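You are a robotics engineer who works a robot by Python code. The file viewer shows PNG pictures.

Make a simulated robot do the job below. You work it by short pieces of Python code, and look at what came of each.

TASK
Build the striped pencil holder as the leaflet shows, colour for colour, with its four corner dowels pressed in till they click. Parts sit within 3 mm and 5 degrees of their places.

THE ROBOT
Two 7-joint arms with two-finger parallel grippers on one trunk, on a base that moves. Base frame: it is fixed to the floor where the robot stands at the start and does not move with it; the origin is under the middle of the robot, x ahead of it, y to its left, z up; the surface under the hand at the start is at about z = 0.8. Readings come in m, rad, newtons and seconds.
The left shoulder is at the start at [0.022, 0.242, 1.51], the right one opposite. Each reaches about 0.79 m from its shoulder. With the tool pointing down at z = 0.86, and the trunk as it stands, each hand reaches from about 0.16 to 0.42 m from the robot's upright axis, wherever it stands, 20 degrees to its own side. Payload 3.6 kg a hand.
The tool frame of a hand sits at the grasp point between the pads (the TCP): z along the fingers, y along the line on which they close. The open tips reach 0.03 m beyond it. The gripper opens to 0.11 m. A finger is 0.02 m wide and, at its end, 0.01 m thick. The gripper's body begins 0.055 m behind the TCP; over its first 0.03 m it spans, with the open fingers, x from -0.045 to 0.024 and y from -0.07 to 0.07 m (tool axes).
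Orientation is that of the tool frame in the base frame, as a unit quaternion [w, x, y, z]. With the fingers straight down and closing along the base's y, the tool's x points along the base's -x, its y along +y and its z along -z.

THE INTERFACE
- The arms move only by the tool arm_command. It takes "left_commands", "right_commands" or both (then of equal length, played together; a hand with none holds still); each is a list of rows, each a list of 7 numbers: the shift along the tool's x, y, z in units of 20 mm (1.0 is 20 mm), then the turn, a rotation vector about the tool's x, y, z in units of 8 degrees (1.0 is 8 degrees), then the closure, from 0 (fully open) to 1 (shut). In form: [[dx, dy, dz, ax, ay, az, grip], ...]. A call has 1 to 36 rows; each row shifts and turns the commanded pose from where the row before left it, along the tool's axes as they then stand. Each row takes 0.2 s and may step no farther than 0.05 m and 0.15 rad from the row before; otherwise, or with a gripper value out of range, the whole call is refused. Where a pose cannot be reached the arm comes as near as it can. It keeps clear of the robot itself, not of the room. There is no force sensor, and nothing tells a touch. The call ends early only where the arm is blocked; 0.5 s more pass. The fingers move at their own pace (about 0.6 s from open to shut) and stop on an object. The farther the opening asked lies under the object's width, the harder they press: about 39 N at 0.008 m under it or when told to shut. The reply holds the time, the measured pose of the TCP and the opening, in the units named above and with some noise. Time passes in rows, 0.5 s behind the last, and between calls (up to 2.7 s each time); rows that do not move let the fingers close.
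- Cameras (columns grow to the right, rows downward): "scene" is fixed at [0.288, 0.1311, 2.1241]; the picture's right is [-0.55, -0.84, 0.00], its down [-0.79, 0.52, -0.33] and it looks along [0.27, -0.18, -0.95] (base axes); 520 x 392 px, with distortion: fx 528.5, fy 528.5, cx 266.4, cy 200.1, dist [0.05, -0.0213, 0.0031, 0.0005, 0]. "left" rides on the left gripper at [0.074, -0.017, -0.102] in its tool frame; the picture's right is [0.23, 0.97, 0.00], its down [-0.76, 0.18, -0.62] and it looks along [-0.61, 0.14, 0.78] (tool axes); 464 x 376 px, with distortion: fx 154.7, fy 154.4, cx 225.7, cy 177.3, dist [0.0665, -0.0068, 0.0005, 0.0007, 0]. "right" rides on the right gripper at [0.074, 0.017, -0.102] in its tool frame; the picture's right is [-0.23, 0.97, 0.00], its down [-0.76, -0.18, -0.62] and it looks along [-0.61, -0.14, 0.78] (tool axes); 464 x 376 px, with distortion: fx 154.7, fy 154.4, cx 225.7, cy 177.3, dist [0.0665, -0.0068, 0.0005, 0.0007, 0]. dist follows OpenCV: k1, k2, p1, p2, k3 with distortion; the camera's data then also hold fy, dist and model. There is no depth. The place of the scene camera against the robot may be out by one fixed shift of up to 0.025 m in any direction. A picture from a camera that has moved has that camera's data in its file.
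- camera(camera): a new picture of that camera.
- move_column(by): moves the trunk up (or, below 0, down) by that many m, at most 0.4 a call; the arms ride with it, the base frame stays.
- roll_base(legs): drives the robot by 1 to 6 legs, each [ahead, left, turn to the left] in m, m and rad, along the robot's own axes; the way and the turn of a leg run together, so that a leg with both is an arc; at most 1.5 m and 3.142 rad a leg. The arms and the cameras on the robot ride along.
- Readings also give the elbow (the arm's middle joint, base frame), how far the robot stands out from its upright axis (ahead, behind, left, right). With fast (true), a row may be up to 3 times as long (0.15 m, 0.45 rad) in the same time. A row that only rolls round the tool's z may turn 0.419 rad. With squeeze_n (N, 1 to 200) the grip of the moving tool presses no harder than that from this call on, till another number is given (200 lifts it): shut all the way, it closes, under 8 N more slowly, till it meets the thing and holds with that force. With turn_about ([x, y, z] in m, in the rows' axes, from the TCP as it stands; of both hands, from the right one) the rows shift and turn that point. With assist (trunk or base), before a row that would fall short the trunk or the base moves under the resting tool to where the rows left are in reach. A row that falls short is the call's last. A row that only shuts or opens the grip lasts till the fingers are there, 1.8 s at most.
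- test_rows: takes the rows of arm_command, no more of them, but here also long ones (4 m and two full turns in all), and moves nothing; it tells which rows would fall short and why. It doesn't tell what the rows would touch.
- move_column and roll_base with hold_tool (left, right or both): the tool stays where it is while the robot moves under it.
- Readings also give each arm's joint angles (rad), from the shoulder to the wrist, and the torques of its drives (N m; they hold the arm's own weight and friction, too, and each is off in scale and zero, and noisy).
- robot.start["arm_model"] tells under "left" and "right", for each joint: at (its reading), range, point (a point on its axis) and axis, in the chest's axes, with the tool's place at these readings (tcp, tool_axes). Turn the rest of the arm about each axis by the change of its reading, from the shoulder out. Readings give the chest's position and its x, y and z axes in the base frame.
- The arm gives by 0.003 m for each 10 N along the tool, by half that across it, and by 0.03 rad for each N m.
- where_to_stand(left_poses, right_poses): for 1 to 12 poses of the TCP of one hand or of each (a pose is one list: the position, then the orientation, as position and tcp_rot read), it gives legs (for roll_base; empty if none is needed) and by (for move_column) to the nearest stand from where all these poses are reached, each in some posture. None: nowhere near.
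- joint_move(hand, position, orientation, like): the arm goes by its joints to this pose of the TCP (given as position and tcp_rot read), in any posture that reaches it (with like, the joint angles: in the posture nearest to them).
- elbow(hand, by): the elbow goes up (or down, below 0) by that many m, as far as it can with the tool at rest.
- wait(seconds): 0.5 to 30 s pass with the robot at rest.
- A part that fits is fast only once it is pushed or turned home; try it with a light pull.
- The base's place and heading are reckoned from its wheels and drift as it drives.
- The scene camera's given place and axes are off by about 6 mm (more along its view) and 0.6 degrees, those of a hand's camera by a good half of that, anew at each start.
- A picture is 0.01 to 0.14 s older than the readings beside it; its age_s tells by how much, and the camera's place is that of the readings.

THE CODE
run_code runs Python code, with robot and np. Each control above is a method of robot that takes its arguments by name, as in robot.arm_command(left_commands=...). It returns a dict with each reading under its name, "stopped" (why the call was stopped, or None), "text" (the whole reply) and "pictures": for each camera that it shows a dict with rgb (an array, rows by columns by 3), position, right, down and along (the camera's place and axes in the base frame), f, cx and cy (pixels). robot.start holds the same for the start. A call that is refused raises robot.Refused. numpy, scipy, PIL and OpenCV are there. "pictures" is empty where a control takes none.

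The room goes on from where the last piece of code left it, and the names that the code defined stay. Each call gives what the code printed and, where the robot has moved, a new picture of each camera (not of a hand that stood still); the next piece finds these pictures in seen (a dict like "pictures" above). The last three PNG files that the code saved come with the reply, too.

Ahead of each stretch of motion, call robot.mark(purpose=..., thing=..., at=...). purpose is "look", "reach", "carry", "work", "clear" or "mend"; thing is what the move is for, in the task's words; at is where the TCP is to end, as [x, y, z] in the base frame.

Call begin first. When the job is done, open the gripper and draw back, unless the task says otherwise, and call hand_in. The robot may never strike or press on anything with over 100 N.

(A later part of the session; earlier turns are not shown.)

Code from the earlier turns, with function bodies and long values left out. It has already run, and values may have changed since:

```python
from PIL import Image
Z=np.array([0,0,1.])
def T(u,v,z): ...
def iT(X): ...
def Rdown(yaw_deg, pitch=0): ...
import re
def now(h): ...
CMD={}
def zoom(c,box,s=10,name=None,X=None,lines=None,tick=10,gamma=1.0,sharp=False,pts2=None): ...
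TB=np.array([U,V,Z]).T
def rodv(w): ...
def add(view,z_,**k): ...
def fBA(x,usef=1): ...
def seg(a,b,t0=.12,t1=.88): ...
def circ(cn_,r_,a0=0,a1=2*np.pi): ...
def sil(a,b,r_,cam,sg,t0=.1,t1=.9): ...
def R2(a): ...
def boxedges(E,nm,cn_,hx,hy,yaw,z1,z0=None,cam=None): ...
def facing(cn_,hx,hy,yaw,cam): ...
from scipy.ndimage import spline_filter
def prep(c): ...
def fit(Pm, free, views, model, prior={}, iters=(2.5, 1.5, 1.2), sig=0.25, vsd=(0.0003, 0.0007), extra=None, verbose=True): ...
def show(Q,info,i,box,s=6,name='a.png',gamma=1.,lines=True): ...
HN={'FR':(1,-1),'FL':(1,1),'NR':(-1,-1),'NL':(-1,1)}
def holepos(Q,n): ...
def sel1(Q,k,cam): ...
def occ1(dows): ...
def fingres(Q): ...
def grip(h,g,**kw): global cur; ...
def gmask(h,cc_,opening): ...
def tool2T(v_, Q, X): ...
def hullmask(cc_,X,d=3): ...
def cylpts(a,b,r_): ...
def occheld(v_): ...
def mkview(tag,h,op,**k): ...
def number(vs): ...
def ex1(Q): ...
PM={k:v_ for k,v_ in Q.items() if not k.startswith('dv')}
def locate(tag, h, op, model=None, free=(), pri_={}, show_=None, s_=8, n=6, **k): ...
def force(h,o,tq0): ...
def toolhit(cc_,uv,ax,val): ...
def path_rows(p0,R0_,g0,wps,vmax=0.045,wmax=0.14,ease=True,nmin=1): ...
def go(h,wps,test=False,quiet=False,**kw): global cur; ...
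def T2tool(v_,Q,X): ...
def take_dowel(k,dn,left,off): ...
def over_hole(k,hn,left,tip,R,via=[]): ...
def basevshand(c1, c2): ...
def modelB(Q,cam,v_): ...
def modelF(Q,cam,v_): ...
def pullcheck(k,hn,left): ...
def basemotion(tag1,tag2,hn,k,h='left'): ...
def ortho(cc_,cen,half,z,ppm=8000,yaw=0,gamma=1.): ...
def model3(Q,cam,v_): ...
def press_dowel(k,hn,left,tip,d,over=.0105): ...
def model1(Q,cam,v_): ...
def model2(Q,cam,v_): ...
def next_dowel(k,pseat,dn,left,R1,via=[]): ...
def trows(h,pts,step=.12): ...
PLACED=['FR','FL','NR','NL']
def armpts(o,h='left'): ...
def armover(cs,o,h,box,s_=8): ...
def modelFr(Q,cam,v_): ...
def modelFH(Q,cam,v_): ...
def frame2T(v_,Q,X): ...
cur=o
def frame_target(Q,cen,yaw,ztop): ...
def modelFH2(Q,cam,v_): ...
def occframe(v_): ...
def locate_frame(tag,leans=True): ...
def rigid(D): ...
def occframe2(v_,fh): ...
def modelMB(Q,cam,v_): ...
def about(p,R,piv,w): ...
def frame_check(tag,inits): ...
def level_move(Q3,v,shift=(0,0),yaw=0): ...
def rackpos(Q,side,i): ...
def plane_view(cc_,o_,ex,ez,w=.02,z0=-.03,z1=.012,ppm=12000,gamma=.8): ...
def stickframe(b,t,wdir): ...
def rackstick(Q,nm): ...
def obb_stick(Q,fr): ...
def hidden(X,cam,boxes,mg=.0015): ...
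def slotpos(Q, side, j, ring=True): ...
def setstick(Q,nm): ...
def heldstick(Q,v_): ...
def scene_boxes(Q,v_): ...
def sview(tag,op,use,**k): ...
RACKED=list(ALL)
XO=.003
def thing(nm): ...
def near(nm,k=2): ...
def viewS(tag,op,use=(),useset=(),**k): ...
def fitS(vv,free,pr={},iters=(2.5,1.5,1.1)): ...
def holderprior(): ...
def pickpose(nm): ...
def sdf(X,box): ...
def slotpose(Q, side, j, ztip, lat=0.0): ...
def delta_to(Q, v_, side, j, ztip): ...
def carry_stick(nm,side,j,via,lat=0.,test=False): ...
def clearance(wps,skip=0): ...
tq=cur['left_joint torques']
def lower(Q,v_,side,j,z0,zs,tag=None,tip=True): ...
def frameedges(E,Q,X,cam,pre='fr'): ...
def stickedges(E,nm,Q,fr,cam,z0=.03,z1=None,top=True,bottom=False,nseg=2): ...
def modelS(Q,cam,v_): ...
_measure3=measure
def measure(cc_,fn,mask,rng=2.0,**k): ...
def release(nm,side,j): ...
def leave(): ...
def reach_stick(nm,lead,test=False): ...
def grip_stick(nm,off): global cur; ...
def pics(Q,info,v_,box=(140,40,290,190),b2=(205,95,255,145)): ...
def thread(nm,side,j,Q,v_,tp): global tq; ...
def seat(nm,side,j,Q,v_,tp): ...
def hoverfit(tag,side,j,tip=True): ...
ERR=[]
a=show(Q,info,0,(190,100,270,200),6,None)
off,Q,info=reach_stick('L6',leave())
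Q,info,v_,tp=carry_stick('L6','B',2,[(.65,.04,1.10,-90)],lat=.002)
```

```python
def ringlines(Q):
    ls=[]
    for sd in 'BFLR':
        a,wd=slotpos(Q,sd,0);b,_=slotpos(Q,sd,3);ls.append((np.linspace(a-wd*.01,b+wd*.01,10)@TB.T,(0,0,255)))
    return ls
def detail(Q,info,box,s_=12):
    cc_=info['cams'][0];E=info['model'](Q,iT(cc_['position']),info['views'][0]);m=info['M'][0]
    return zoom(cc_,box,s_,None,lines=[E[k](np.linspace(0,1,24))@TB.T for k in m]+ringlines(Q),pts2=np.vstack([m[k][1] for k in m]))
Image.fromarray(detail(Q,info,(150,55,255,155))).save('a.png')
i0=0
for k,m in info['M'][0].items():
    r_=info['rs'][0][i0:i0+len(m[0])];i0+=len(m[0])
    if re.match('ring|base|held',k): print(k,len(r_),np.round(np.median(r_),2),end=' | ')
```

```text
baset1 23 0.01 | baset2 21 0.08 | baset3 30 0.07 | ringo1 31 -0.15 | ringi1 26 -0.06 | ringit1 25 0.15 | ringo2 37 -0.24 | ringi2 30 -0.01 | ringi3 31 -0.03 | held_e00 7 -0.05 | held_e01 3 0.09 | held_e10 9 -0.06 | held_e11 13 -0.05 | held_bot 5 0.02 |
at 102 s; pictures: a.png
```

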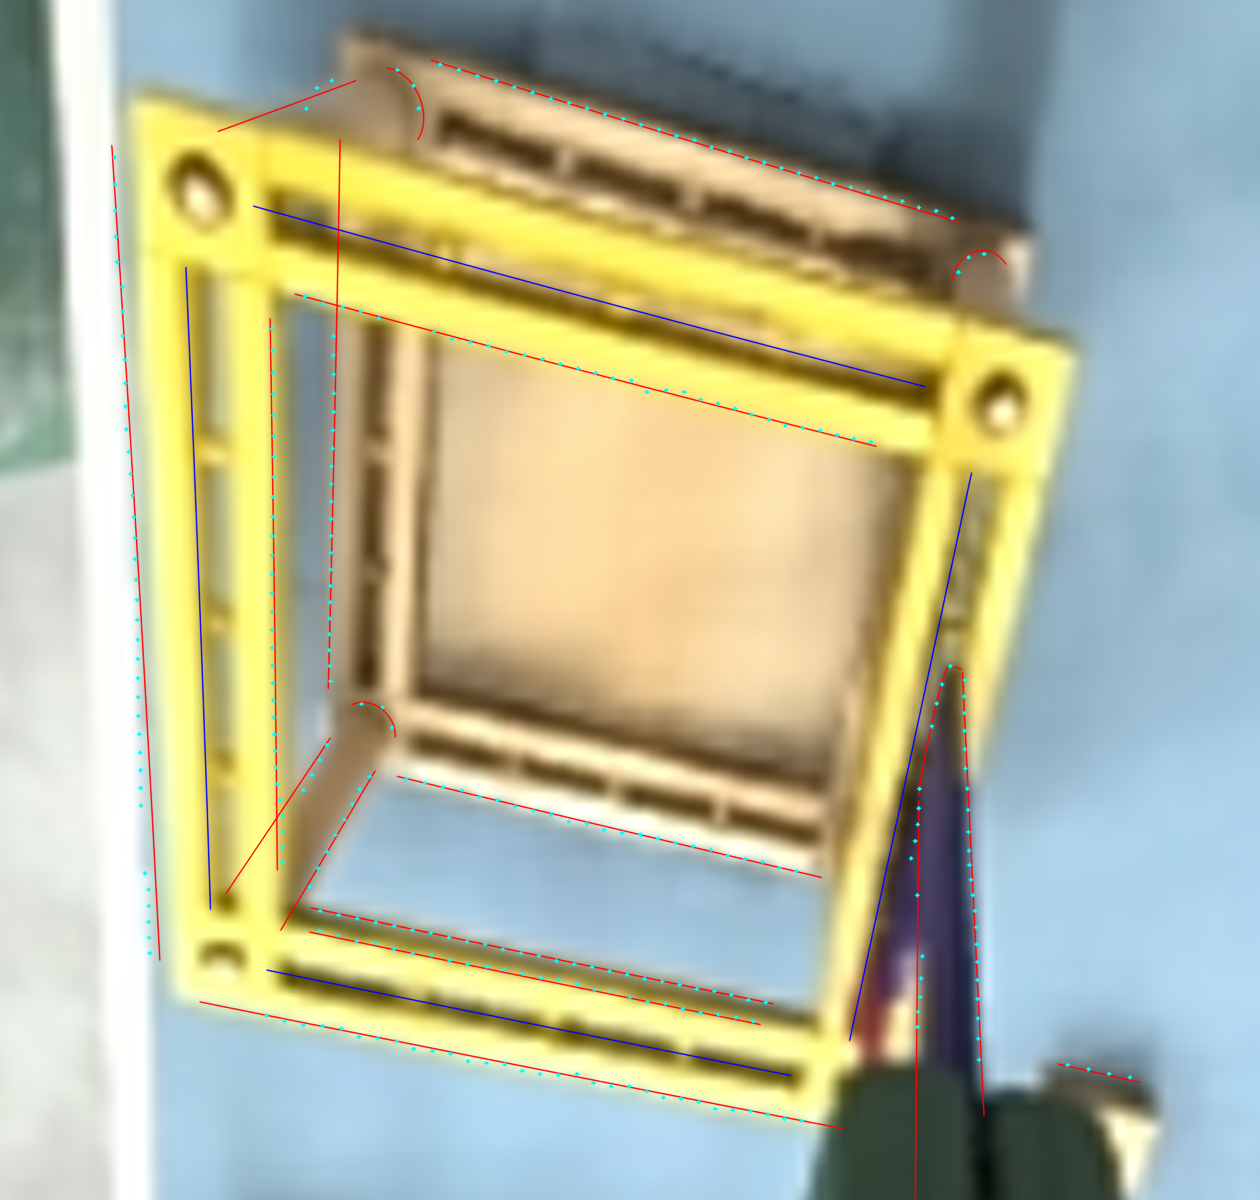

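```python
_fe=frameedges
def frameedges(E,Q,X,cam,pre='fr'):
    E2={};_fe(E2,Q,X,cam,pre)
    for k,f in E2.items():
        if re.match(pre+r'[oi]t\d',k): continue
        f.skip=False;E[k]=f
def prep(c):
    if '_img' not in c: c['_img']=np.stack([spline_filter(np.asarray(c['rgb'],float)[...,k],3) for k in range(3)],-1)
    if '_imgy' not in c: I=c['_img'];y=(I[...,0]*.5+I[...,1]*.5-I[...,2])*.6;c['_imgy']=np.stack([y,y,y],-1)
def modelS(Q,cam,v_):
    E=model3(Q,cam,v_)
    if v_.get('ring'):
        rg=Q['ring'];frameedges(E,Q,lambda X:X@R2(rg[2]).T+[rg[0],rg[1],Q['zring']],cam,'ring')
        for n in HN: E.pop('psh'+n,None)
    for side in 'LR':
        for k in [k for k in E if re.match('rk%s[tb][13]'%side,k)]:
            f=E.pop(k)
            for m in range(3): E[k+'_%d'%m]=(lambda t,f=f,m=m:f((t+m)/3*1.25-.125))
    for nm in v_.get('use',v_.get('racked',[])): stickedges(E,'s'+nm,Q,rackstick(Q,nm),cam)
    for nm in v_.get('useset',[]): stickedges(E,'s'+nm,Q,setstick(Q,nm),cam,z0=.015)
    if 'hs' in v_: stickedges(E,'held',Q,heldstick(Q,v_),cam,z0=.009,z1=.128,top=False,bottom=v_.get('tip',True))
    cache={}
    def boxes(k):
        if 'B' not in cache: cache['B']=scene_boxes(Q,v_)
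        return [b for n,b in cache['B'].items() if not(k.startswith(n) or (k.startswith('ring') and n[:2] in('ri','pd')) or (k[:4]=='hole' and n=='pd'+k[4:]) or (k[:2]=='sh' and n=='dw'+k[2:]) or (k[:3]=='psh' and n=='pd'+k[3:]))]
    for k in list(E):
        g_=(lambda t,f=E[k]:f(t));g_.yellow=k.startswith('ring');g_.boxes=(lambda k=k:boxes(k));E[k]=g_
    return E
def measure(cc_,fn,mask,rng=2.0,**k):
    if getattr(fn,'skip',False): return None
    if getattr(fn,'yellow',False): cc_=dict(cc_);cc_['_img']=cc_['_imgy'];k['thr']=12
    return _measure3(cc_,fn,mask,rng,**k)
PM['ring']=np.array([.5677,-.0149,.002]);PM['hs0']=np.array([-.002,0,-.0019,.0005,.0093]);PM['hs']=PM['hs0'].copy()
# check on the earlier views, with the frame's sizes free
VW=number([mkview(t,'left',.002,dow=[],placed=PLACED,ring=True,racked=list(RACKED),set=st_,use=[]) for t,st_ in (('h_L6',['SB0','SB1']),)])
P2=dict(PM);Q,info=fit(P2,['ring','base','zring','fa','fi','fhr'],VW,modelS,{'zring':(.926,.0003)},iters=(2.2,1.4,1.0),vsd=(.0012,.002))
PM['rfa']=Q['fa']
Q,info,v_,tp=hoverfit('h_L6','B',2)
Image.fromarray(detail(Q,info,(150,55,255,155),10)).save('a.png')
```

```text
ring     [567.9  -15.38   3.96] +- [0.26 0.3  2.61]
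base     [568.13 -16.05 -16.34] +- [0.24 0.21 2.5 ]
zring    926.04 +- 0.29
fa       55.36 +- 0.14
fi       40.49 +- 0.14
fhr      2.84 +- 0.16
dv0      [-0.73 -0.58  0.18 -0.52  0.45  0.48] +- [0.43 0.42 0.3  1.44 1.36 0.81]
n [547] med|r| [0.12]
h_L6 dv [-0.7 -0.5  0.1] [-1.   0.1  0.3] n 583 med 0.13 {'base': [568.1, -16.0, -16.0], 'ring': [567.9, -15.2, 3.8], 'zring': 926.0, 'hs': [-2.0, 0.0, -2.0, 1.2, 9.3]}
  ring slot - axis: along -1.8 across 0.5 mm  base slot - axis: along -2.1 across 1.4 mm  tip z 0.9298  yaw -0.3 deg held pts 37
at 102 s; pictures: a.png
```

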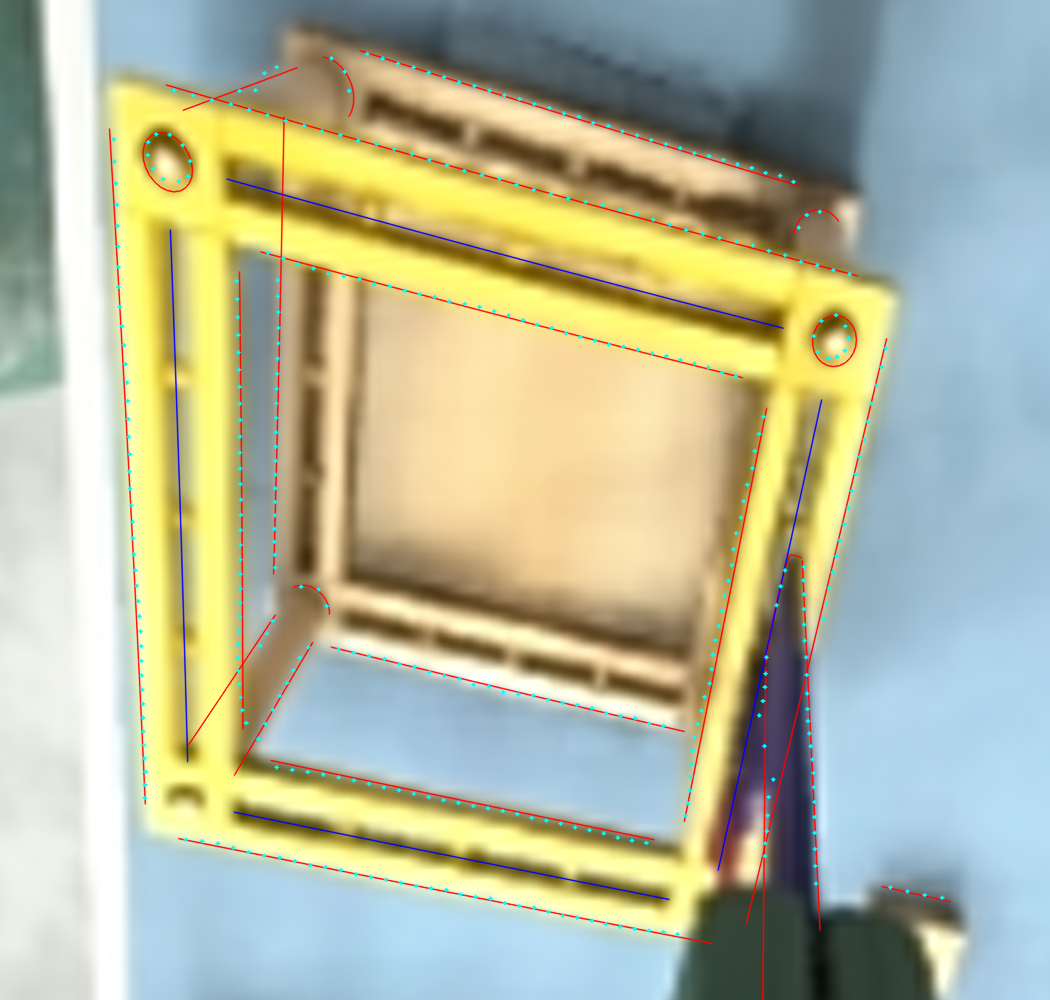

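```python
PM['fhr']=np.array(.003)
def finish(nm,side,j,Q,v_,tp):
    Q,info,v_,tp=thread(nm,side,j,Q,v_,tp)
    if max(abs(ERR[0][0]),abs(ERR[0][1]))>.0015 or max(abs(ERR[1][0]),abs(ERR[1][1]))>.0025 or abs(tp[2]-.829)>.003:
        pics(Q,info,v_,(130,30,290,180),(205,105,255,155));raise RuntimeError('check')
    Q,info=seat(nm,side,j,Q,v_,tp);return show(Q,info,0,(190,100,270,200),6,None)
def fetch(nm,side,j,via,lead=[],lat=.002,a=None):
    off,Q,info=reach_stick(nm,leave()+lead);grip_stick(nm,off)
    Q,info,v_,tp=carry_stick(nm,side,j,via,lat=lat)
    b=detail(Q,info,(165,55,315,175),5)
    Image.fromarray(np.hstack(([] if a is None else [a])+[b,zoom(v_['c'],(215,100,243,140),15)])).save('a.png');return Q,info,v_,tp
a=finish('L6','B',2,Q,v_,tp)
Q,info,v_,tp=fetch('R6','B',3,[(.66,-.06,1.095,-90),(.645,.016,1.105,-90)],a=a)
```

```text
left rows 9 t 104.4 stop None [] at [ 0.6174 -0.0011  0.9883] err [ 1.5  0.1 -1.1] deg [ 0.09  0.15 -0.06] open 0.0009 q [-0.57  0.43  0.25  1.86  1.   -1.62 -0.09]
F [ 2.9 -0.9 -4. ]
j_L6 dv [-1.  -0.9 -0.7] [-0.7 -1.4  2.3] n 584 med 0.14 {'base': [568.2, -16.0, -12.1], 'ring': [568.5, -15.5, 1.2], 'zring': 926.2, 'hs': [-2.2, -0.0, -2.0, 1.2, 9.3]}
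  ring slot - axis: along -0.2 across 0.1 mm  base slot - axis: along 0.4 across 0.6 mm  tip z 0.8289  yaw 0.3 deg held pts 4
left rows 4 t 105.4 stop None [] at [ 0.6165 -0.0023  0.9722] err [ 0.6 -0.4 -1.8] deg [ 0.25 -0.16  0.21] open 0.0009 q [-0.55  0.42  0.22  1.8   0.97 -1.57 -0.11]
F [ 2.6  0.4 -2. ]
grip 0.8545454545454545 open 0.0156 stopped None t 106.1
r_L6 dv [-0.8 -0.2 -0.5] [-0.5 -1.9  0.6] n 564 med 0.14 {'base': [568.5, -15.8, -11.8], 'ring': [568.2, -15.5, 3.1], 'sSB2': [0.2, 0.1, -0.5]}
   top z 0.961747689689077 +- 0.0009427652938420412
left rows 10 t 108.7 stop None [] at [ 0.7088 -0.215   0.9655] err [ 0.8  0.7 -0.8] deg [-0.25 -0.04  0.04] open 0.0156 q [ 0.29  0.41 -0.1   1.06  0.91 -1.61 -0.11]
p_R6 dv [-1.  -0.1 -0.2] [-0.3 -1.3 -1.2] n 396 med 0.11 {'base': [568.5, -15.8, -11.8], 'ring': [568.2, -15.5, 3.1]}
off [ 0.2 -0.6  1. ]
open 0.0008 None
g_R6 dv [-1.3  1.1  0. ] [ 0.  -1.5 -1.6] n 396 med 0.11 {'base': [568.5, -15.8, -11.8], 'ring': [568.2, -15.5, 3.1]}
tip in tool [ -2.9   0.8 158.1]
[(11.7, 'rackR'), (37.9, 'ringR'), (28.2, 'sSB2'), (4.2, 'sSB2'), (4.3, 'sSB2')] (13, 'every row is in reach')
left rows 13 t 112.6 stop None [] at [0.6165 0.0226 1.0886] err [ 1.8  1.  -0.9] deg [ 0.14 -0.17  0.02] open 0.0008 q [-0.68  0.37  0.5   2.21  1.26 -2.04  0.07]
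h_R6 dv [-1.3 -0.3 -1.4] [-1.1  0.6 -0.1] n 630 med 0.14 {'base': [568.3, -15.8, -10.1], 'ring': [568.7, -15.6, -1.9], 'zring': 925.9, 'hs': [-3.3, -0.0, -2.8, 1.2, 8.6]}
  ring slot - axis: along -3.4 across 1.2 mm  base slot - axis: along -3.2 across 3.0 mm  tip z 0.9292  yaw 0.1 deg held pts 40
at 113 s; pictures: scene, left, a.png
```

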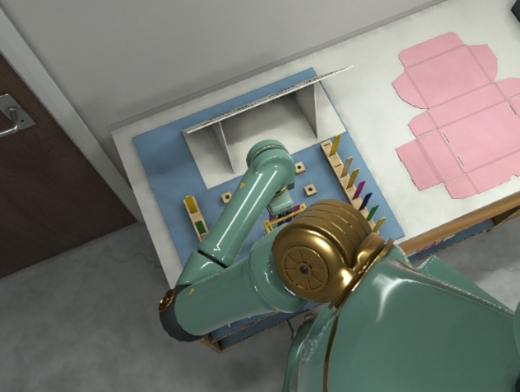

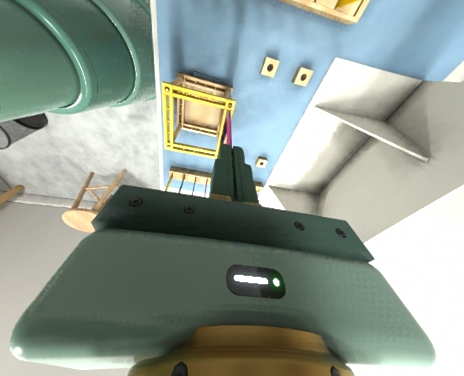

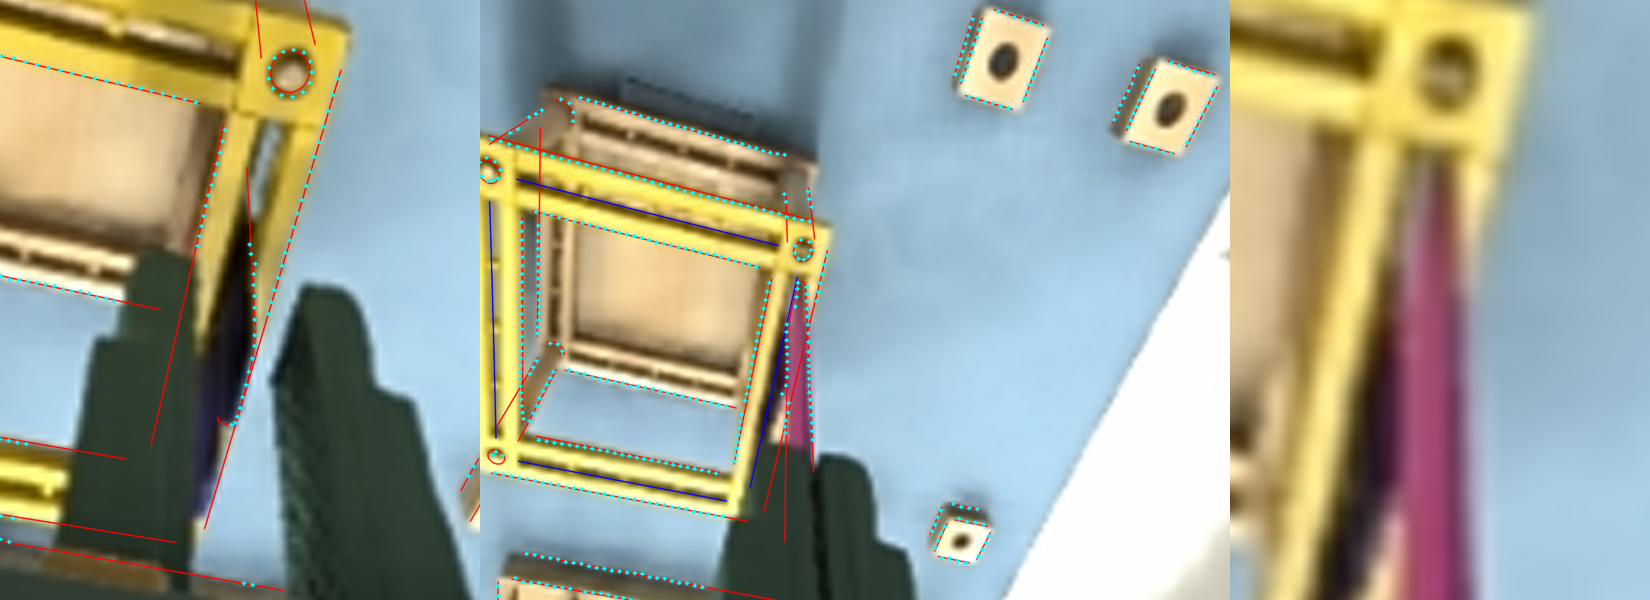

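```python
def carry_stick(nm,side,j,via,lat=0.,test=False):
    PM['hs'][3]=PM['hs0'][3]=.001
    p,R,g=CMD['left'];sg=1 if nm[0]=='R' else -1;ph,Rh=slotpose(PM,side,j,.9325,lat)
    R3=R if side in 'BF' else rodv(Z*np.radians(-14))@R
    wp=[(p+Z*.022,R,1,.011),(p+Z*.036,R,1,.02),(p+T(0,sg*.04,.062),R3,1,.03)]+[(T(*a[:3]),Rdown(a[3]),1,.045) for a in via]+[(ph+Z*.014,Rh,1,.035),(ph,Rh,1,.014)]
    cl=clearance(wp,1);r_=go('left',wp,test=True);print(cl,r_)
    if test or 'every row' not in r_[1] or min(c_[0] for c_ in cl)<2: return None
    robot.mark(purpose='carry',thing=thing(nm),at=[float(x) for x in ph-Z*.119]);go('left',wp)
    return hoverfit('h_'+nm,side,j)
a=finish('R6','B',3,Q,v_,tp)
Q,info,v_,tp=fetch('L0','L',0,[(.532,.075,1.095,-155)],lat=0.,a=a)
```

```text
left rows 9 t 114.8 stop None [] at [0.6171 0.0174 0.9884] err [ 0.8  0.2 -1. ] deg [ 0.06 -0.05 -0.06] open 0.0008 q [-0.56  0.29  0.38  1.87  0.98 -1.7  -0.22]
F [-2.   3.7  5.6]
j_R6 dv [-1.2 -0.6 -0.4] [-0.3  2.4 -1.4] n 504 med 0.13 {'base': [567.9, -16.2, -8.5], 'ring': [567.5, -17.5, -6.0], 'zring': 926.5, 'hs': [-3.3, -0.0, -2.8, 1.2, 8.6]}
  ring slot - axis: along -0.9 across -0.1 mm  base slot - axis: along 0.9 across -1.1 mm  tip z 0.8300  yaw 0.2 deg held pts 0
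left rows 4 t 115.9 stop None [] at [0.6161 0.0141 0.9721] err [ 0.3 -1.4 -0.8] deg [0.02 0.19 0.09] open 0.0008 q [-0.54  0.28  0.36  1.81  0.92 -1.66 -0.23]
F [-0.6  4.2  4.1]
grip 0.8545454545454545 open 0.0158 stopped None t 116.5
r_R6 dv [-0.4  0.7 -0.6] [-0.2 -1.  -0.1] n 492 med 0.14 {'base': [567.8, -16.3, -12.5], 'ring': [567.7, -18.0, -12.1], 'sSB3': [0.7, 0.3, -2.6]}
   top z 0.9596713495992271 +- 0.0010273631295069333
left rows 9 t 118.8 stop None [] at [0.5106 0.1864 0.9656] err [-1.5 -0.8 -0.7] deg [ 0.07 -0.12 -0.11] open 0.0158 q [-0.95 -0.08  0.63  1.9   0.88 -1.28 -0.83]
p_L0 dv [ 0.4  0.3 -0.2] [-1.1 -0.  -1.7] n 247 med 0.11 {'base': [567.8, -16.2, -12.7], 'ring': [567.7, -18.0, -12.1]}
off [1.1 0.5 0.8]
open 0.0007 None
g_L0 dv [ 0.   0.4 -0.1] [-1.1 -0.3 -2.3] n 249 med 0.11 {'base': [567.8, -16.3, -12.5], 'ring': [567.7, -18.0, -12.1]}
tip in tool [ -2.3   0.4 158.4]
[(11.4, 'rackL'), (36.3, 'ringF'), (18.7, 'ringL'), (6.7, 'ringL')] (17, 'every row is in reach')
left rows 17 t 123.7 stop None [] at [0.5408 0.0272 1.0888] err [ 0.1 -0.1 -2.1] deg [-0.01 -0.18  0.21] open 0.0007 q [-0.84  0.38  0.32  2.39  1.12 -1.97 -1.32]
h_L0 dv [ 0.2 -1.2  0.2] [ 0.1  1.  -0.8] n 831 med 0.13 {'base': [568.2, -16.4, -13.1], 'ring': [567.5, -17.9, -17.1], 'zring': 926.0, 'hs': [-2.6, 0.0, -2.1, 0.6, 8.9]}
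  ring slot - axis: along -0.8 across 1.2 mm  base slot - axis: along -0.7 across 0.5 mm  tip z 0.9305  yaw -0.2 deg held pts 36
at 124 s; pictures: scene, left, a.png
```

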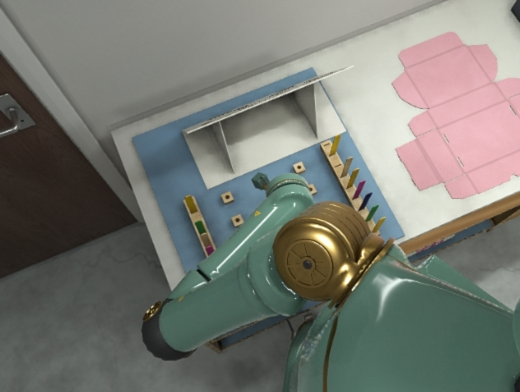

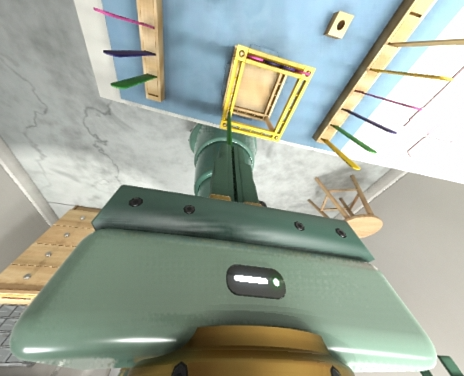

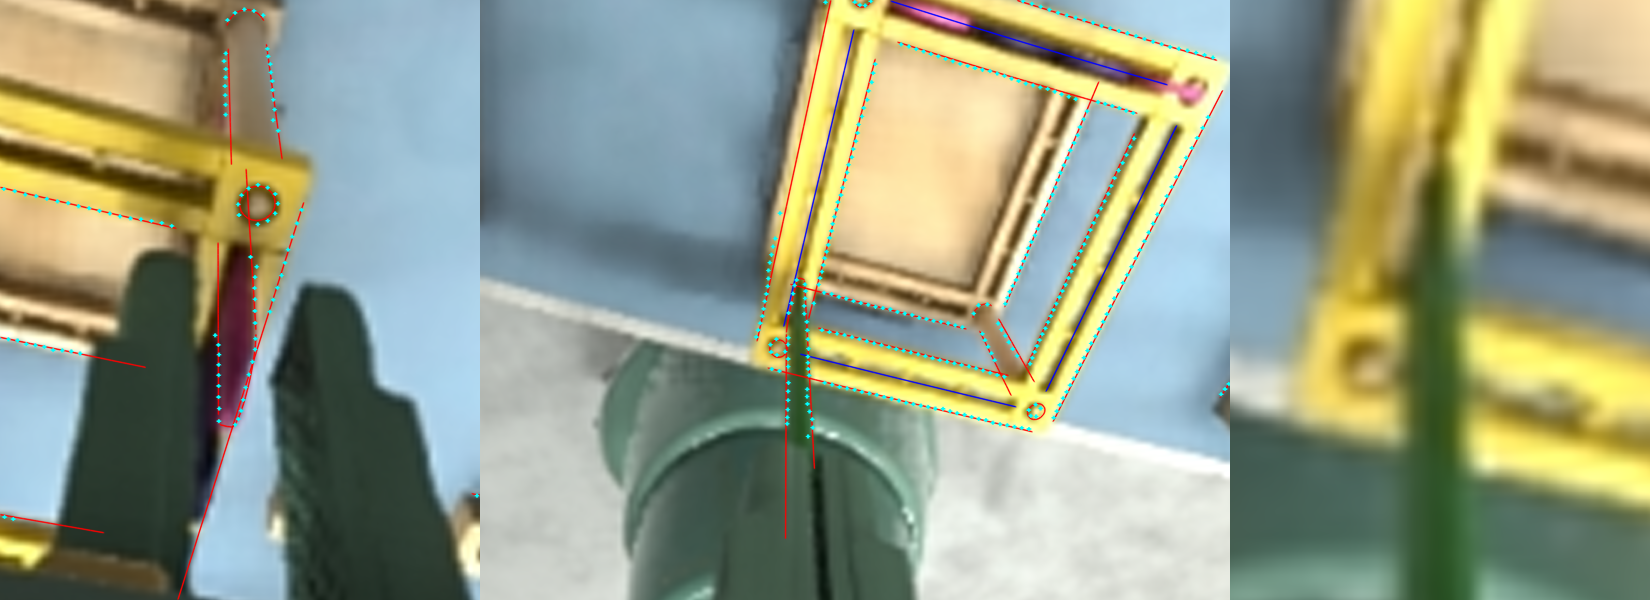

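```python
def lower(Q,v_,side,j,z0,zs,tag=None,tip=True):
    wp=[]
    for z,sp in zs:
        sq=float(np.clip((.905-z)/.07,0,1));Q2=dict(Q);Q2['ring']=Q['ring']*(1-sq)+Q['base']*sq
        p,R=delta_to(Q2,v_,side,j,z);wp.append((p,R,1,sp))
    o=go('left',wp);print('F',force('left',o,tq))
    if tag: return hoverfit(tag,side,j,tip)
def fetch(nm,side,j,via,lead=[],lat=.002,a=None):
    off,Q,info=reach_stick(nm,leave()+lead);grip_stick(nm,off)
    Q,info,v_,tp=carry_stick(nm,side,j,via,lat=lat)
    b=detail(Q,info,(175,45,315,195),4)
    Image.fromarray(np.hstack(([] if a is None else [a])+[b,zoom(v_['c'],(215,100,243,140),15)])).save('a.png');return Q,info,v_,tp
a=finish('L0','L',0,Q,v_,tp)
Q,info,v_,tp=fetch('L7','L',1,[(.60,.085,1.098,-165)],a=a)
```

```text
left rows 9 t 126.1 stop None [] at [0.5404 0.0318 0.9889] err [-0.8 -1.3 -0.5] deg [ 0.02 -0.23  0.13] open 0.0007 q [-0.77  0.31  0.2   2.04  0.84 -1.56 -1.61]
F [-0.7  2.6  4.6]
j_L0 dv [ 1.   0.5 -0.7] [ 1.1  0.9 -0.2] n 847 med 0.1 {'base': [568.2, -16.5, -20.6], 'ring': [568.1, -16.8, -16.7], 'zring': 926.0, 'hs': [-2.6, 0.0, -2.1, 0.6, 8.9]}
  ring slot - axis: along 0.1 across -0.9 mm  base slot - axis: along 0.3 across -0.6 mm  tip z 0.8298  yaw -0.4 deg held pts 2
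left rows 4 t 127.4 stop None [] at [0.5426 0.0332 0.9721] err [ 0.9  0.5 -0.9] deg [ 0.2  -0.2  -0.01] open 0.0007 q [-0.74  0.3   0.19  1.97  0.8  -1.51 -1.66]
F [-1.1  3.6  7.8]
grip 0.8545454545454545 open 0.0159 stopped None t 127.9
r_L0 dv [ 0.4 -0.4 -1.5] [ 0.6  1.3 -0.1] n 829 med 0.14 {'base': [568.7, -16.6, -25.4], 'ring': [568.6, -16.9, -22.2], 'sSL0': [-0.1, 0.4, -1.0]}
   top z 0.9612522998292669 +- 0.0012528378754296605
left rows 16 t 131.6 stop None [] at [0.7496 0.1818 0.9662] err [ 0.1 -0.6 -0.1] deg [ 0.18  0.19 -0.15] open 0.0159 q [-0.48  0.44  0.81  1.26  1.12 -1.52 -0.94]
p_L7 dv [ 0.7 -0.4 -0.2] [-1.3 -1.3 -1.3] n 545 med 0.14 {'base': [568.4, -16.6, -23.7], 'ring': [568.2, -17.6, -24.1]}
off [-0.9  1.   0.3]
open 0.0004 None
g_L7 dv [0.9 0.1 0.1] [ 0.4 -2.7 -0.4] n 528 med 0.14 {'base': [568.2, -16.5, -25.6], 'ring': [568.0, -17.6, -24.2]}
tip in tool [ -2.6   0.9 158.7]
[(11.1, 'rackL'), (44.5, 'rackL'), (4.4, 'sSL0'), (4.4, 'sSL0')] (17, 'every row is in reach')
left rows 17 t 136.0 stop None [] at [0.5643 0.0297 1.0909] err [ 0.6 -0.9 -0.4] deg [0.34 0.14 0.22] open 0.0004 q [-0.82  0.41  0.38  2.34  1.17 -1.94 -1.38]
h_L7 dv [ 0.3 -0.5 -1.4] [-1.2  0.8 -1.1] n 825 med 0.11 {'base': [568.6, -16.8, -23.6], 'ring': [568.7, -17.1, -24.9], 'zring': 926.2, 'hs': [-2.5, -0.0, -2.8, 1.0, 9.2]}
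  ring slot - axis: along -1.9 across 0.4 mm  base slot - axis: along -1.9 across -0.0 mm  tip z 0.9307  yaw -0.1 deg held pts 35
at 136 s; pictures: scene, left, a.png
```

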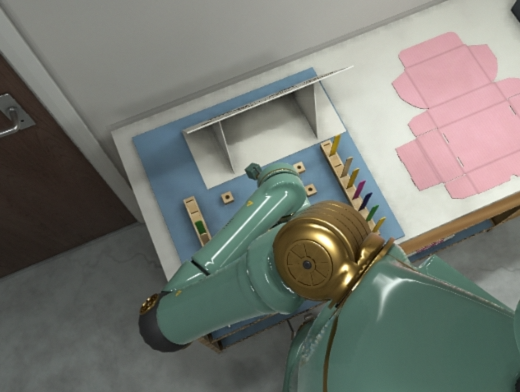

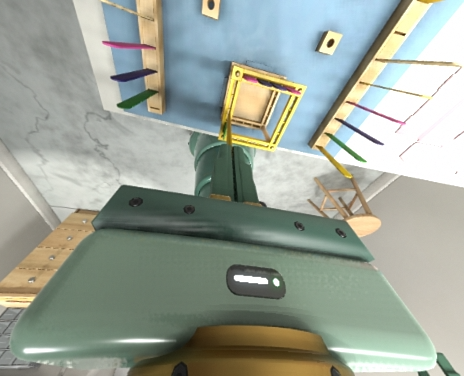

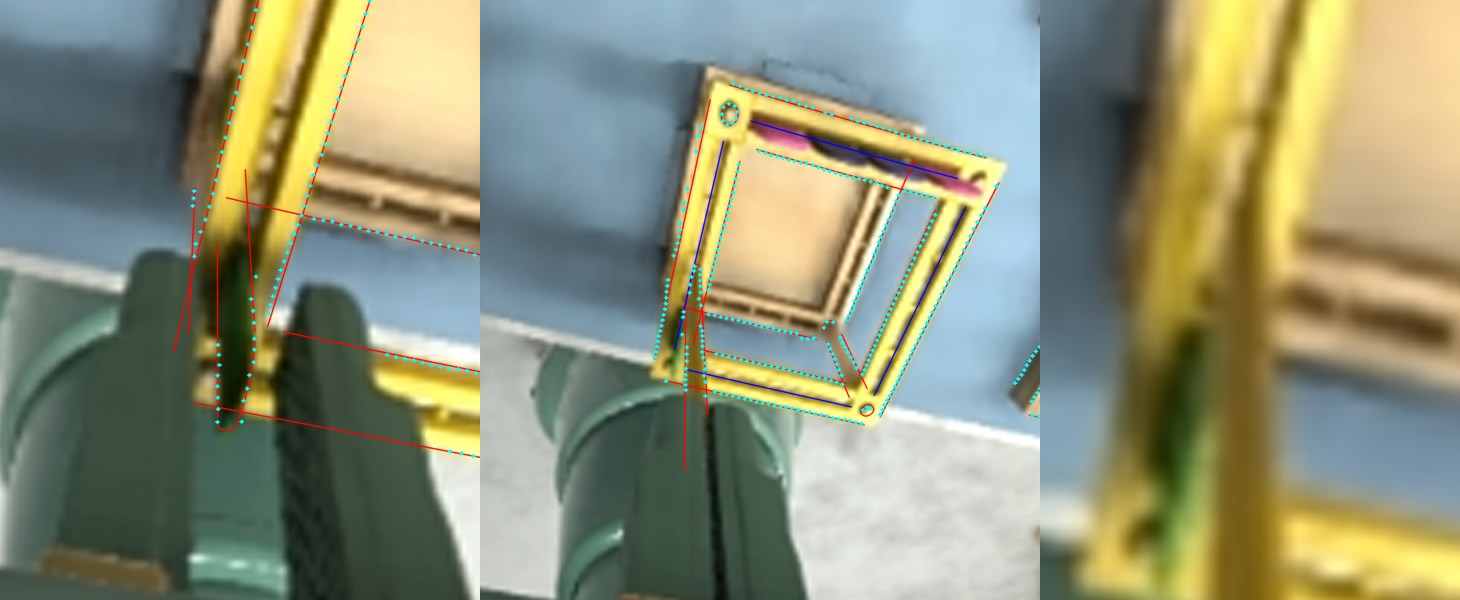

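```python
a=finish('L7','L',1,Q,v_,tp)
Q,info,v_,tp=fetch('R7','L',2,[(.665,.02,1.08,-145),(.615,.07,1.10,-172)],a=a)
```

```text
left rows 9 t 138.2 stop None [] at [0.5621 0.0318 0.9887] err [ 0.7 -0.7 -0.9] deg [0.25 0.22 0.05] open 0.0004 q [-0.73  0.32  0.25  2.    0.88 -1.58 -1.66]
F [-0.3  0.2  0.7]
j_L7 dv [-0.  -0.4 -0.3] [-0.4  0.7 -0.3] n 814 med 0.11 {'base': [568.7, -16.9, -24.1], 'ring': [568.4, -17.0, -23.6], 'zring': 926.0, 'hs': [-2.4, -0.0, -2.8, 1.1, 9.2]}
  ring slot - axis: along -0.1 across -0.4 mm  base slot - axis: along 0.4 across -0.1 mm  tip z 0.8296  yaw 0.1 deg held pts 4
left rows 4 t 139.2 stop None [] at [0.5615 0.0314 0.9732] err [-0.1 -0.8 -0.3] deg [ 0.14  0.35 -0.02] open 0.0004 q [-0.71  0.32  0.22  1.94  0.85 -1.53 -1.69]
F [-1.3  1.8  3.7]
grip 0.8545454545454545 open 0.0158 stopped None t 139.8
r_L7 dv [-0.2 -0.3 -0.8] [-1.  -0.3 -1.9] n 805 med 0.12 {'base': [568.8, -17.1, -28.3], 'ring': [568.6, -17.0, -23.4], 'sSL1': [-0.1, 0.6, 0.0]}
   top z 0.9622613730566478 +- 0.0014362981797935784
left rows 16 t 143.6 stop None [] at [ 0.7423 -0.2164  0.9654] err [ 0.4 -0.  -0.9] deg [-0.14 -0.03  0.14] open 0.0158 q [ 0.41  0.25  0.29  0.89  0.59 -1.61 -0.39]
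p_R7 dv [-0.9  1.   0.2] [-0.3 -1.5 -1.8] n 335 med 0.12 {'base': [568.8, -17.1, -28.3], 'ring': [568.6, -17.0, -23.4]}
off [ 0.6 -0.9  0.8]
open 0.0005 None
g_R7 dv [-0.1  0.4  1. ] [-0.2 -2.3 -1.6] n 339 med 0.13 {'base': [568.8, -17.1, -28.3], 'ring': [568.6, -17.0, -23.4]}
tip in tool [ -3.4   1.  158.3]
[(11.5, 'rackR'), (30.3, 'ringB'), (12.4, 'ringB'), (4.5, 'sSL1'), (4.4, 'sSL1')] (17, 'every row is in reach')
left rows 17 t 148.1 stop None [] at [0.5847 0.0309 1.0892] err [ 0.1  0.3 -1.6] deg [ 0.14 -0.12  0.1 ] open 0.0005 q [-0.65  0.16  0.55  2.3   1.2  -2.18 -1.58]
h_R7 dv [ 0.9 -0.9 -0.2] [ 0.2  1.6 -0.4] n 851 med 0.1 {'base': [568.7, -16.6, -24.5], 'ring': [568.8, -17.2, -24.1], 'zring': 926.0, 'hs': [-4.0, -0.1, -3.4, 1.1, 8.8]}
  ring slot - axis: along -2.8 across 0.1 mm  base slot - axis: along -3.6 across 0.6 mm  tip z 0.9307  yaw 0.1 deg held pts 30
at 148 s; pictures: scene, left, a.png
```

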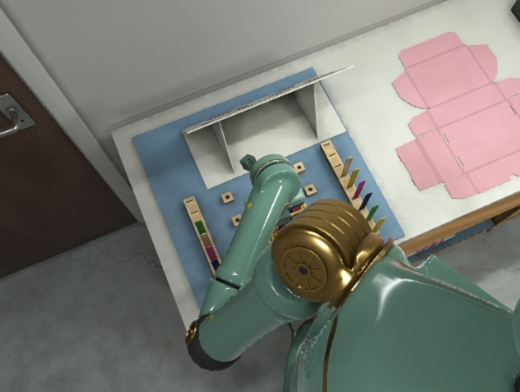

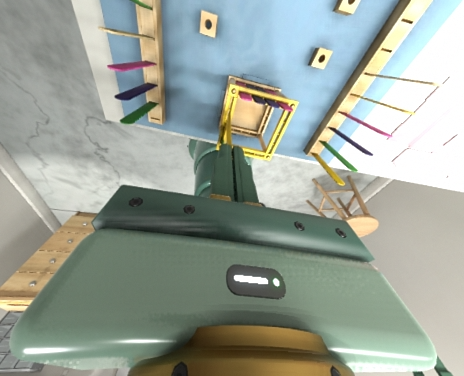

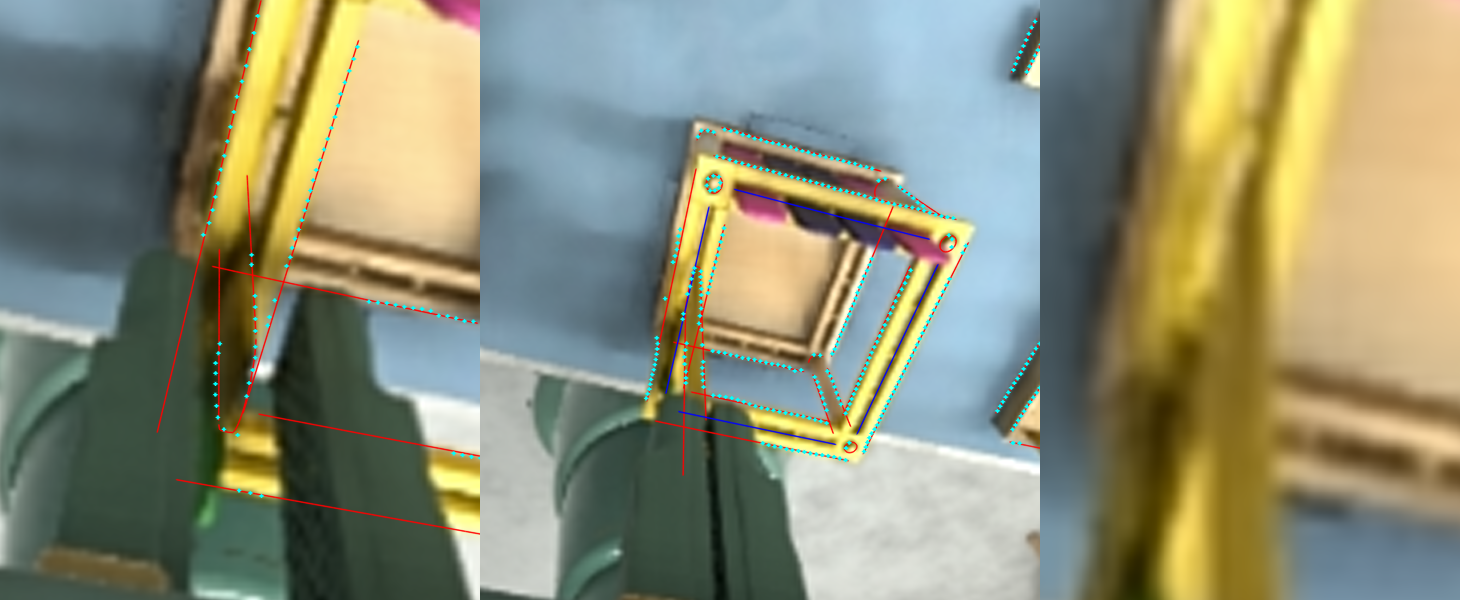

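```python
a=finish('R7','L',2,Q,v_,tp)
XO=.002
Q,info,v_,tp=fetch('L5','L',3,[(.615,.08,1.098,-165)],lat=.0015,a=a)
```

```text
left rows 9 t 150.5 stop None [] at [0.5827 0.0312 0.9884] err [-0.1 -0.1 -0.6] deg [ 0.3  -0.02 -0.05] open 0.0005 q [-0.61  0.13  0.44  1.95  0.87 -1.73 -1.87]
F [0.8 0.7 0.6]
j_R7 dv [ 0.9 -0.7 -1.3] [ 1.5  1.2 -0.2] n 805 med 0.12 {'base': [568.8, -16.7, -22.5], 'ring': [568.0, -16.9, -23.3], 'zring': 926.0, 'hs': [-3.6, 0.0, -3.3, 1.3, 8.8]}
  ring slot - axis: along -0.7 across -0.2 mm  base slot - axis: along 0.4 across -0.4 mm  tip z 0.8288  yaw 0.3 deg held pts 4
left rows 4 t 151.6 stop None [] at [0.5818 0.0317 0.972 ] err [-0.9  0.2 -1.8] deg [-0.05 -0.04 -0.21] open 0.0005 q [-0.6   0.13  0.43  1.89  0.84 -1.65 -1.92]
F [-1.9  2.8  4.8]
grip 0.8545454545454545 open 0.016 stopped None t 152.2
r_R7 dv [ 0.4 -1.4 -0.5] [0.6 0.9 0.2] n 785 med 0.13 {'base': [568.7, -16.9, -19.3], 'ring': [567.9, -17.1, -22.8], 'sSL2': [0.3, -0.4, -3.2]}
   top z 0.9590551345644989 +- 0.0011823302100577517
left rows 16 t 155.9 stop None [] at [0.681  0.1838 0.966 ] err [-0.7  1.  -0.4] deg [0.12 0.32 0.06] open 0.016 q [-0.42  0.12  1.05  1.52  0.95 -1.7  -1.02]
p_L5 dv [ 1.  -0.8 -0.2] [-0.7 -1.4 -2.3] n 353 med 0.15 {'base': [568.5, -17.1, -18.9], 'ring': [567.9, -17.1, -22.8]}
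off [-0.3 -0.2  0.6]
open 0.0005 None
g_L5 dv [-1.  -0.5 -0.1] [-0.7  0.2 -1.2] n 363 med 0.14 {'base': [568.6, -17.1, -17.5], 'ring': [567.9, -17.1, -22.8]}
tip in tool [ -2.2   0.7 158.4]
[(11.4, 'rackL'), (41.9, 'sL4'), (4.0, 'sSL2'), (3.9, 'sSL2')] (17, 'every row is in reach')
left rows 17 t 160.5 stop None [] at [0.6018 0.0309 1.09  ] err [-0.   1.3 -0.9] deg [-0.03 -0.02  0.13] open 0.0005 q [-0.61  0.18  0.58  2.25  1.24 -2.21 -1.57]
h_L5 dv [ 0.7 -1.7 -0.9] [-1.   1.5 -1.4] n 878 med 0.1 {'base': [568.5, -16.9, -17.6], 'ring': [568.2, -17.1, -20.6], 'zring': 925.9, 'hs': [-2.4, -0.1, -2.3, 1.2, 8.9]}
  ring slot - axis: along -1.7 across 0.8 mm  base slot - axis: along -2.1 across 1.3 mm  tip z 0.9306  yaw 0.0 deg held pts 36
at 161 s; pictures: scene, left, a.png
```

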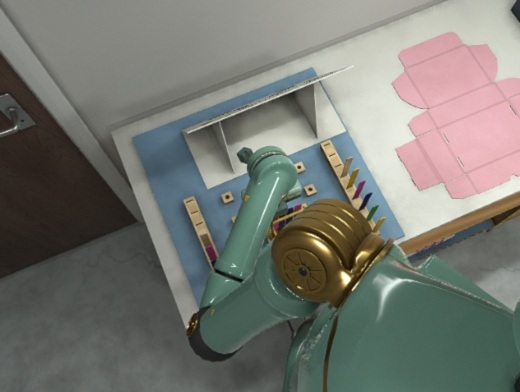

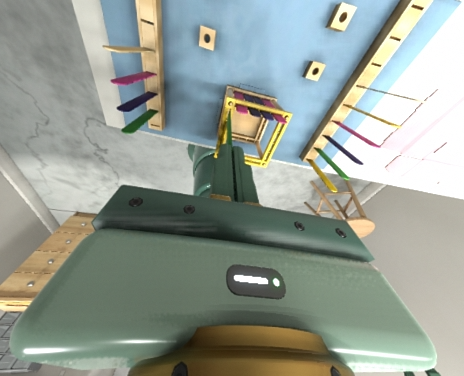

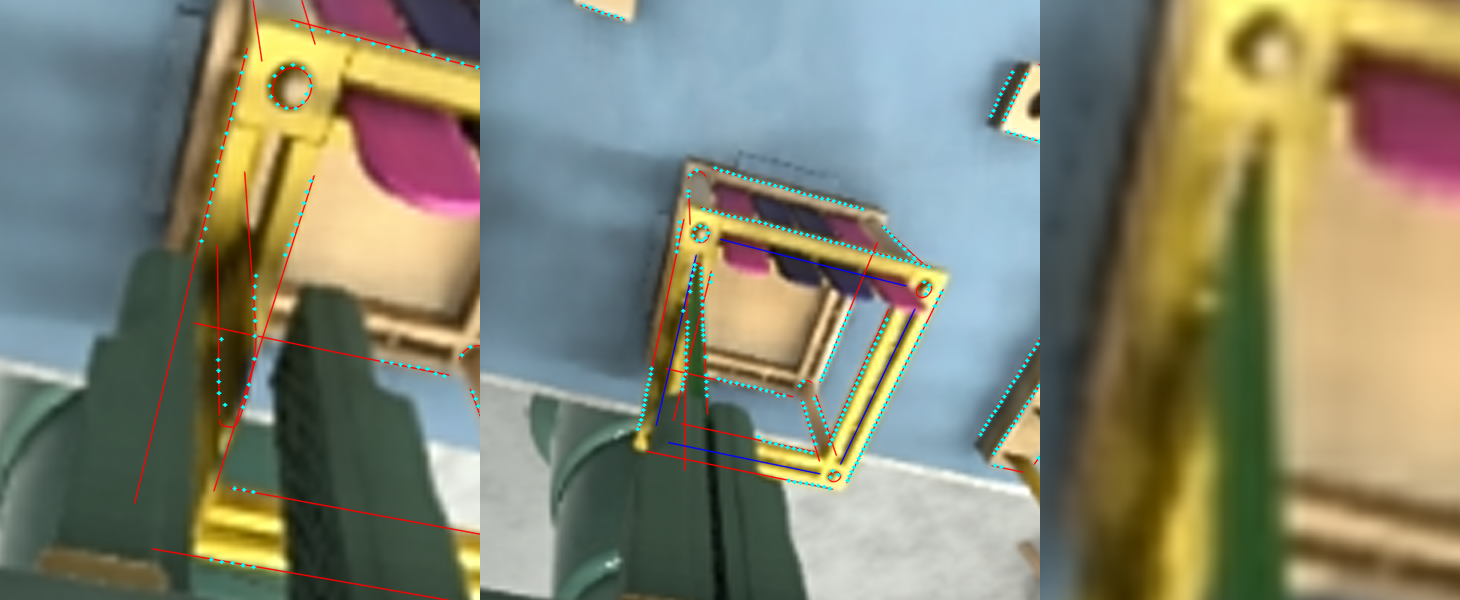

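```python
a=finish('L5','L',3,Q,v_,tp)
XO=.003
Q,info,v_,tp=fetch('R1','R',0,[(.54,-.11,1.095,-155)],lat=0.,a=a)
```

```text
left rows 9 t 162.8 stop None [] at [0.6021 0.0315 0.9884] err [ 1.   0.9 -0.9] deg [0.08 0.08 0.17] open 0.0005 q [-0.56  0.15  0.47  1.91  0.9  -1.76 -1.88]
F [-1.3  0.1  2.7]
j_L5 dv [-0.3 -1.7 -0.9] [ 1.3  1.9 -1.9] n 832 med 0.15 {'base': [568.7, -17.0, -17.3], 'ring': [567.7, -16.8, -19.1], 'zring': 926.0, 'hs': [-2.3, -0.1, -2.3, 1.2, 8.9]}
  ring slot - axis: along -0.6 across 0.2 mm  base slot - axis: along 0.6 across -0.4 mm  tip z 0.8291  yaw 0.0 deg held pts 3
left rows 4 t 164.1 stop None [] at [0.6008 0.0328 0.9731] err [-0.4  1.9 -0.6] deg [ 0.14 -0.11 -0.01] open 0.0005 q [-0.56  0.14  0.46  1.86  0.86 -1.68 -1.93]
F [-2.4  2.6  4.3]
grip 0.8545454545454545 open 0.0158 stopped None t 164.7
r_L5 dv [ 0.1 -0.6  0.7] [-0.2  2.4  0.2] n 816 med 0.13 {'base': [568.8, -16.1, -14.2], 'ring': [567.9, -16.7, -16.0], 'sSL3': [0.2, 0.1, -3.0]}
   top z 0.9592681092775074 +- 0.000998342481539454
left rows 16 t 169.0 stop None [] at [ 0.5398 -0.2127  0.9649] err [ 1.3 -0.5 -1.4] deg [ 0.26  0.09 -0.11] open 0.0158 q [-0.03 -0.02  0.06  1.55  0.56 -1.84  0.04]
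p_R1 dv [-0.6  1.2  0.2] [-1.3 -1.1 -1.3] n 393 med 0.12 {'base': [568.8, -16.1, -14.2], 'ring': [567.9, -16.7, -16.0]}
off [-0.7 -0.7  1.1]
open 0.001 None
g_R1 dv [-0.5  1.2  0.3] [-1.5 -1.2 -1.4] n 393 med 0.1 {'base': [568.8, -16.1, -14.2], 'ring': [567.9, -16.7, -16.0]}
tip in tool [ -4.1  -0.3 158. ]
[(11.8, 'rackR'), (36.5, 'sR0'), (18.7, 'ringR'), (6.7, 'ringR')] (17, 'every row is in reach')
left rows 17 t 173.5 stop None [] at [ 0.5385 -0.0647  1.0891] err [-0.9  0.3 -1.5] deg [ 0.05 -0.08  0.27] open 0.0003 q [-0.49  0.35  0.1   2.3   1.17 -2.26 -1.06]
h_R1 dv [ 1.8 -0.7 -0.3] [-0.3 -0.7 -1.8] n 736 med 0.1 {'base': [568.9, -16.6, -12.6], 'ring': [568.1, -16.2, -14.5], 'zring': 926.1, 'hs': [-4.0, -0.0, -4.1, 0.0, 8.5]}
  ring slot - axis: along -0.9 across -0.2 mm  base slot - axis: along -1.3 across -1.9 mm  tip z 0.9307  yaw -0.1 deg held pts 40
at 173 s; pictures: scene, left, a.png
```

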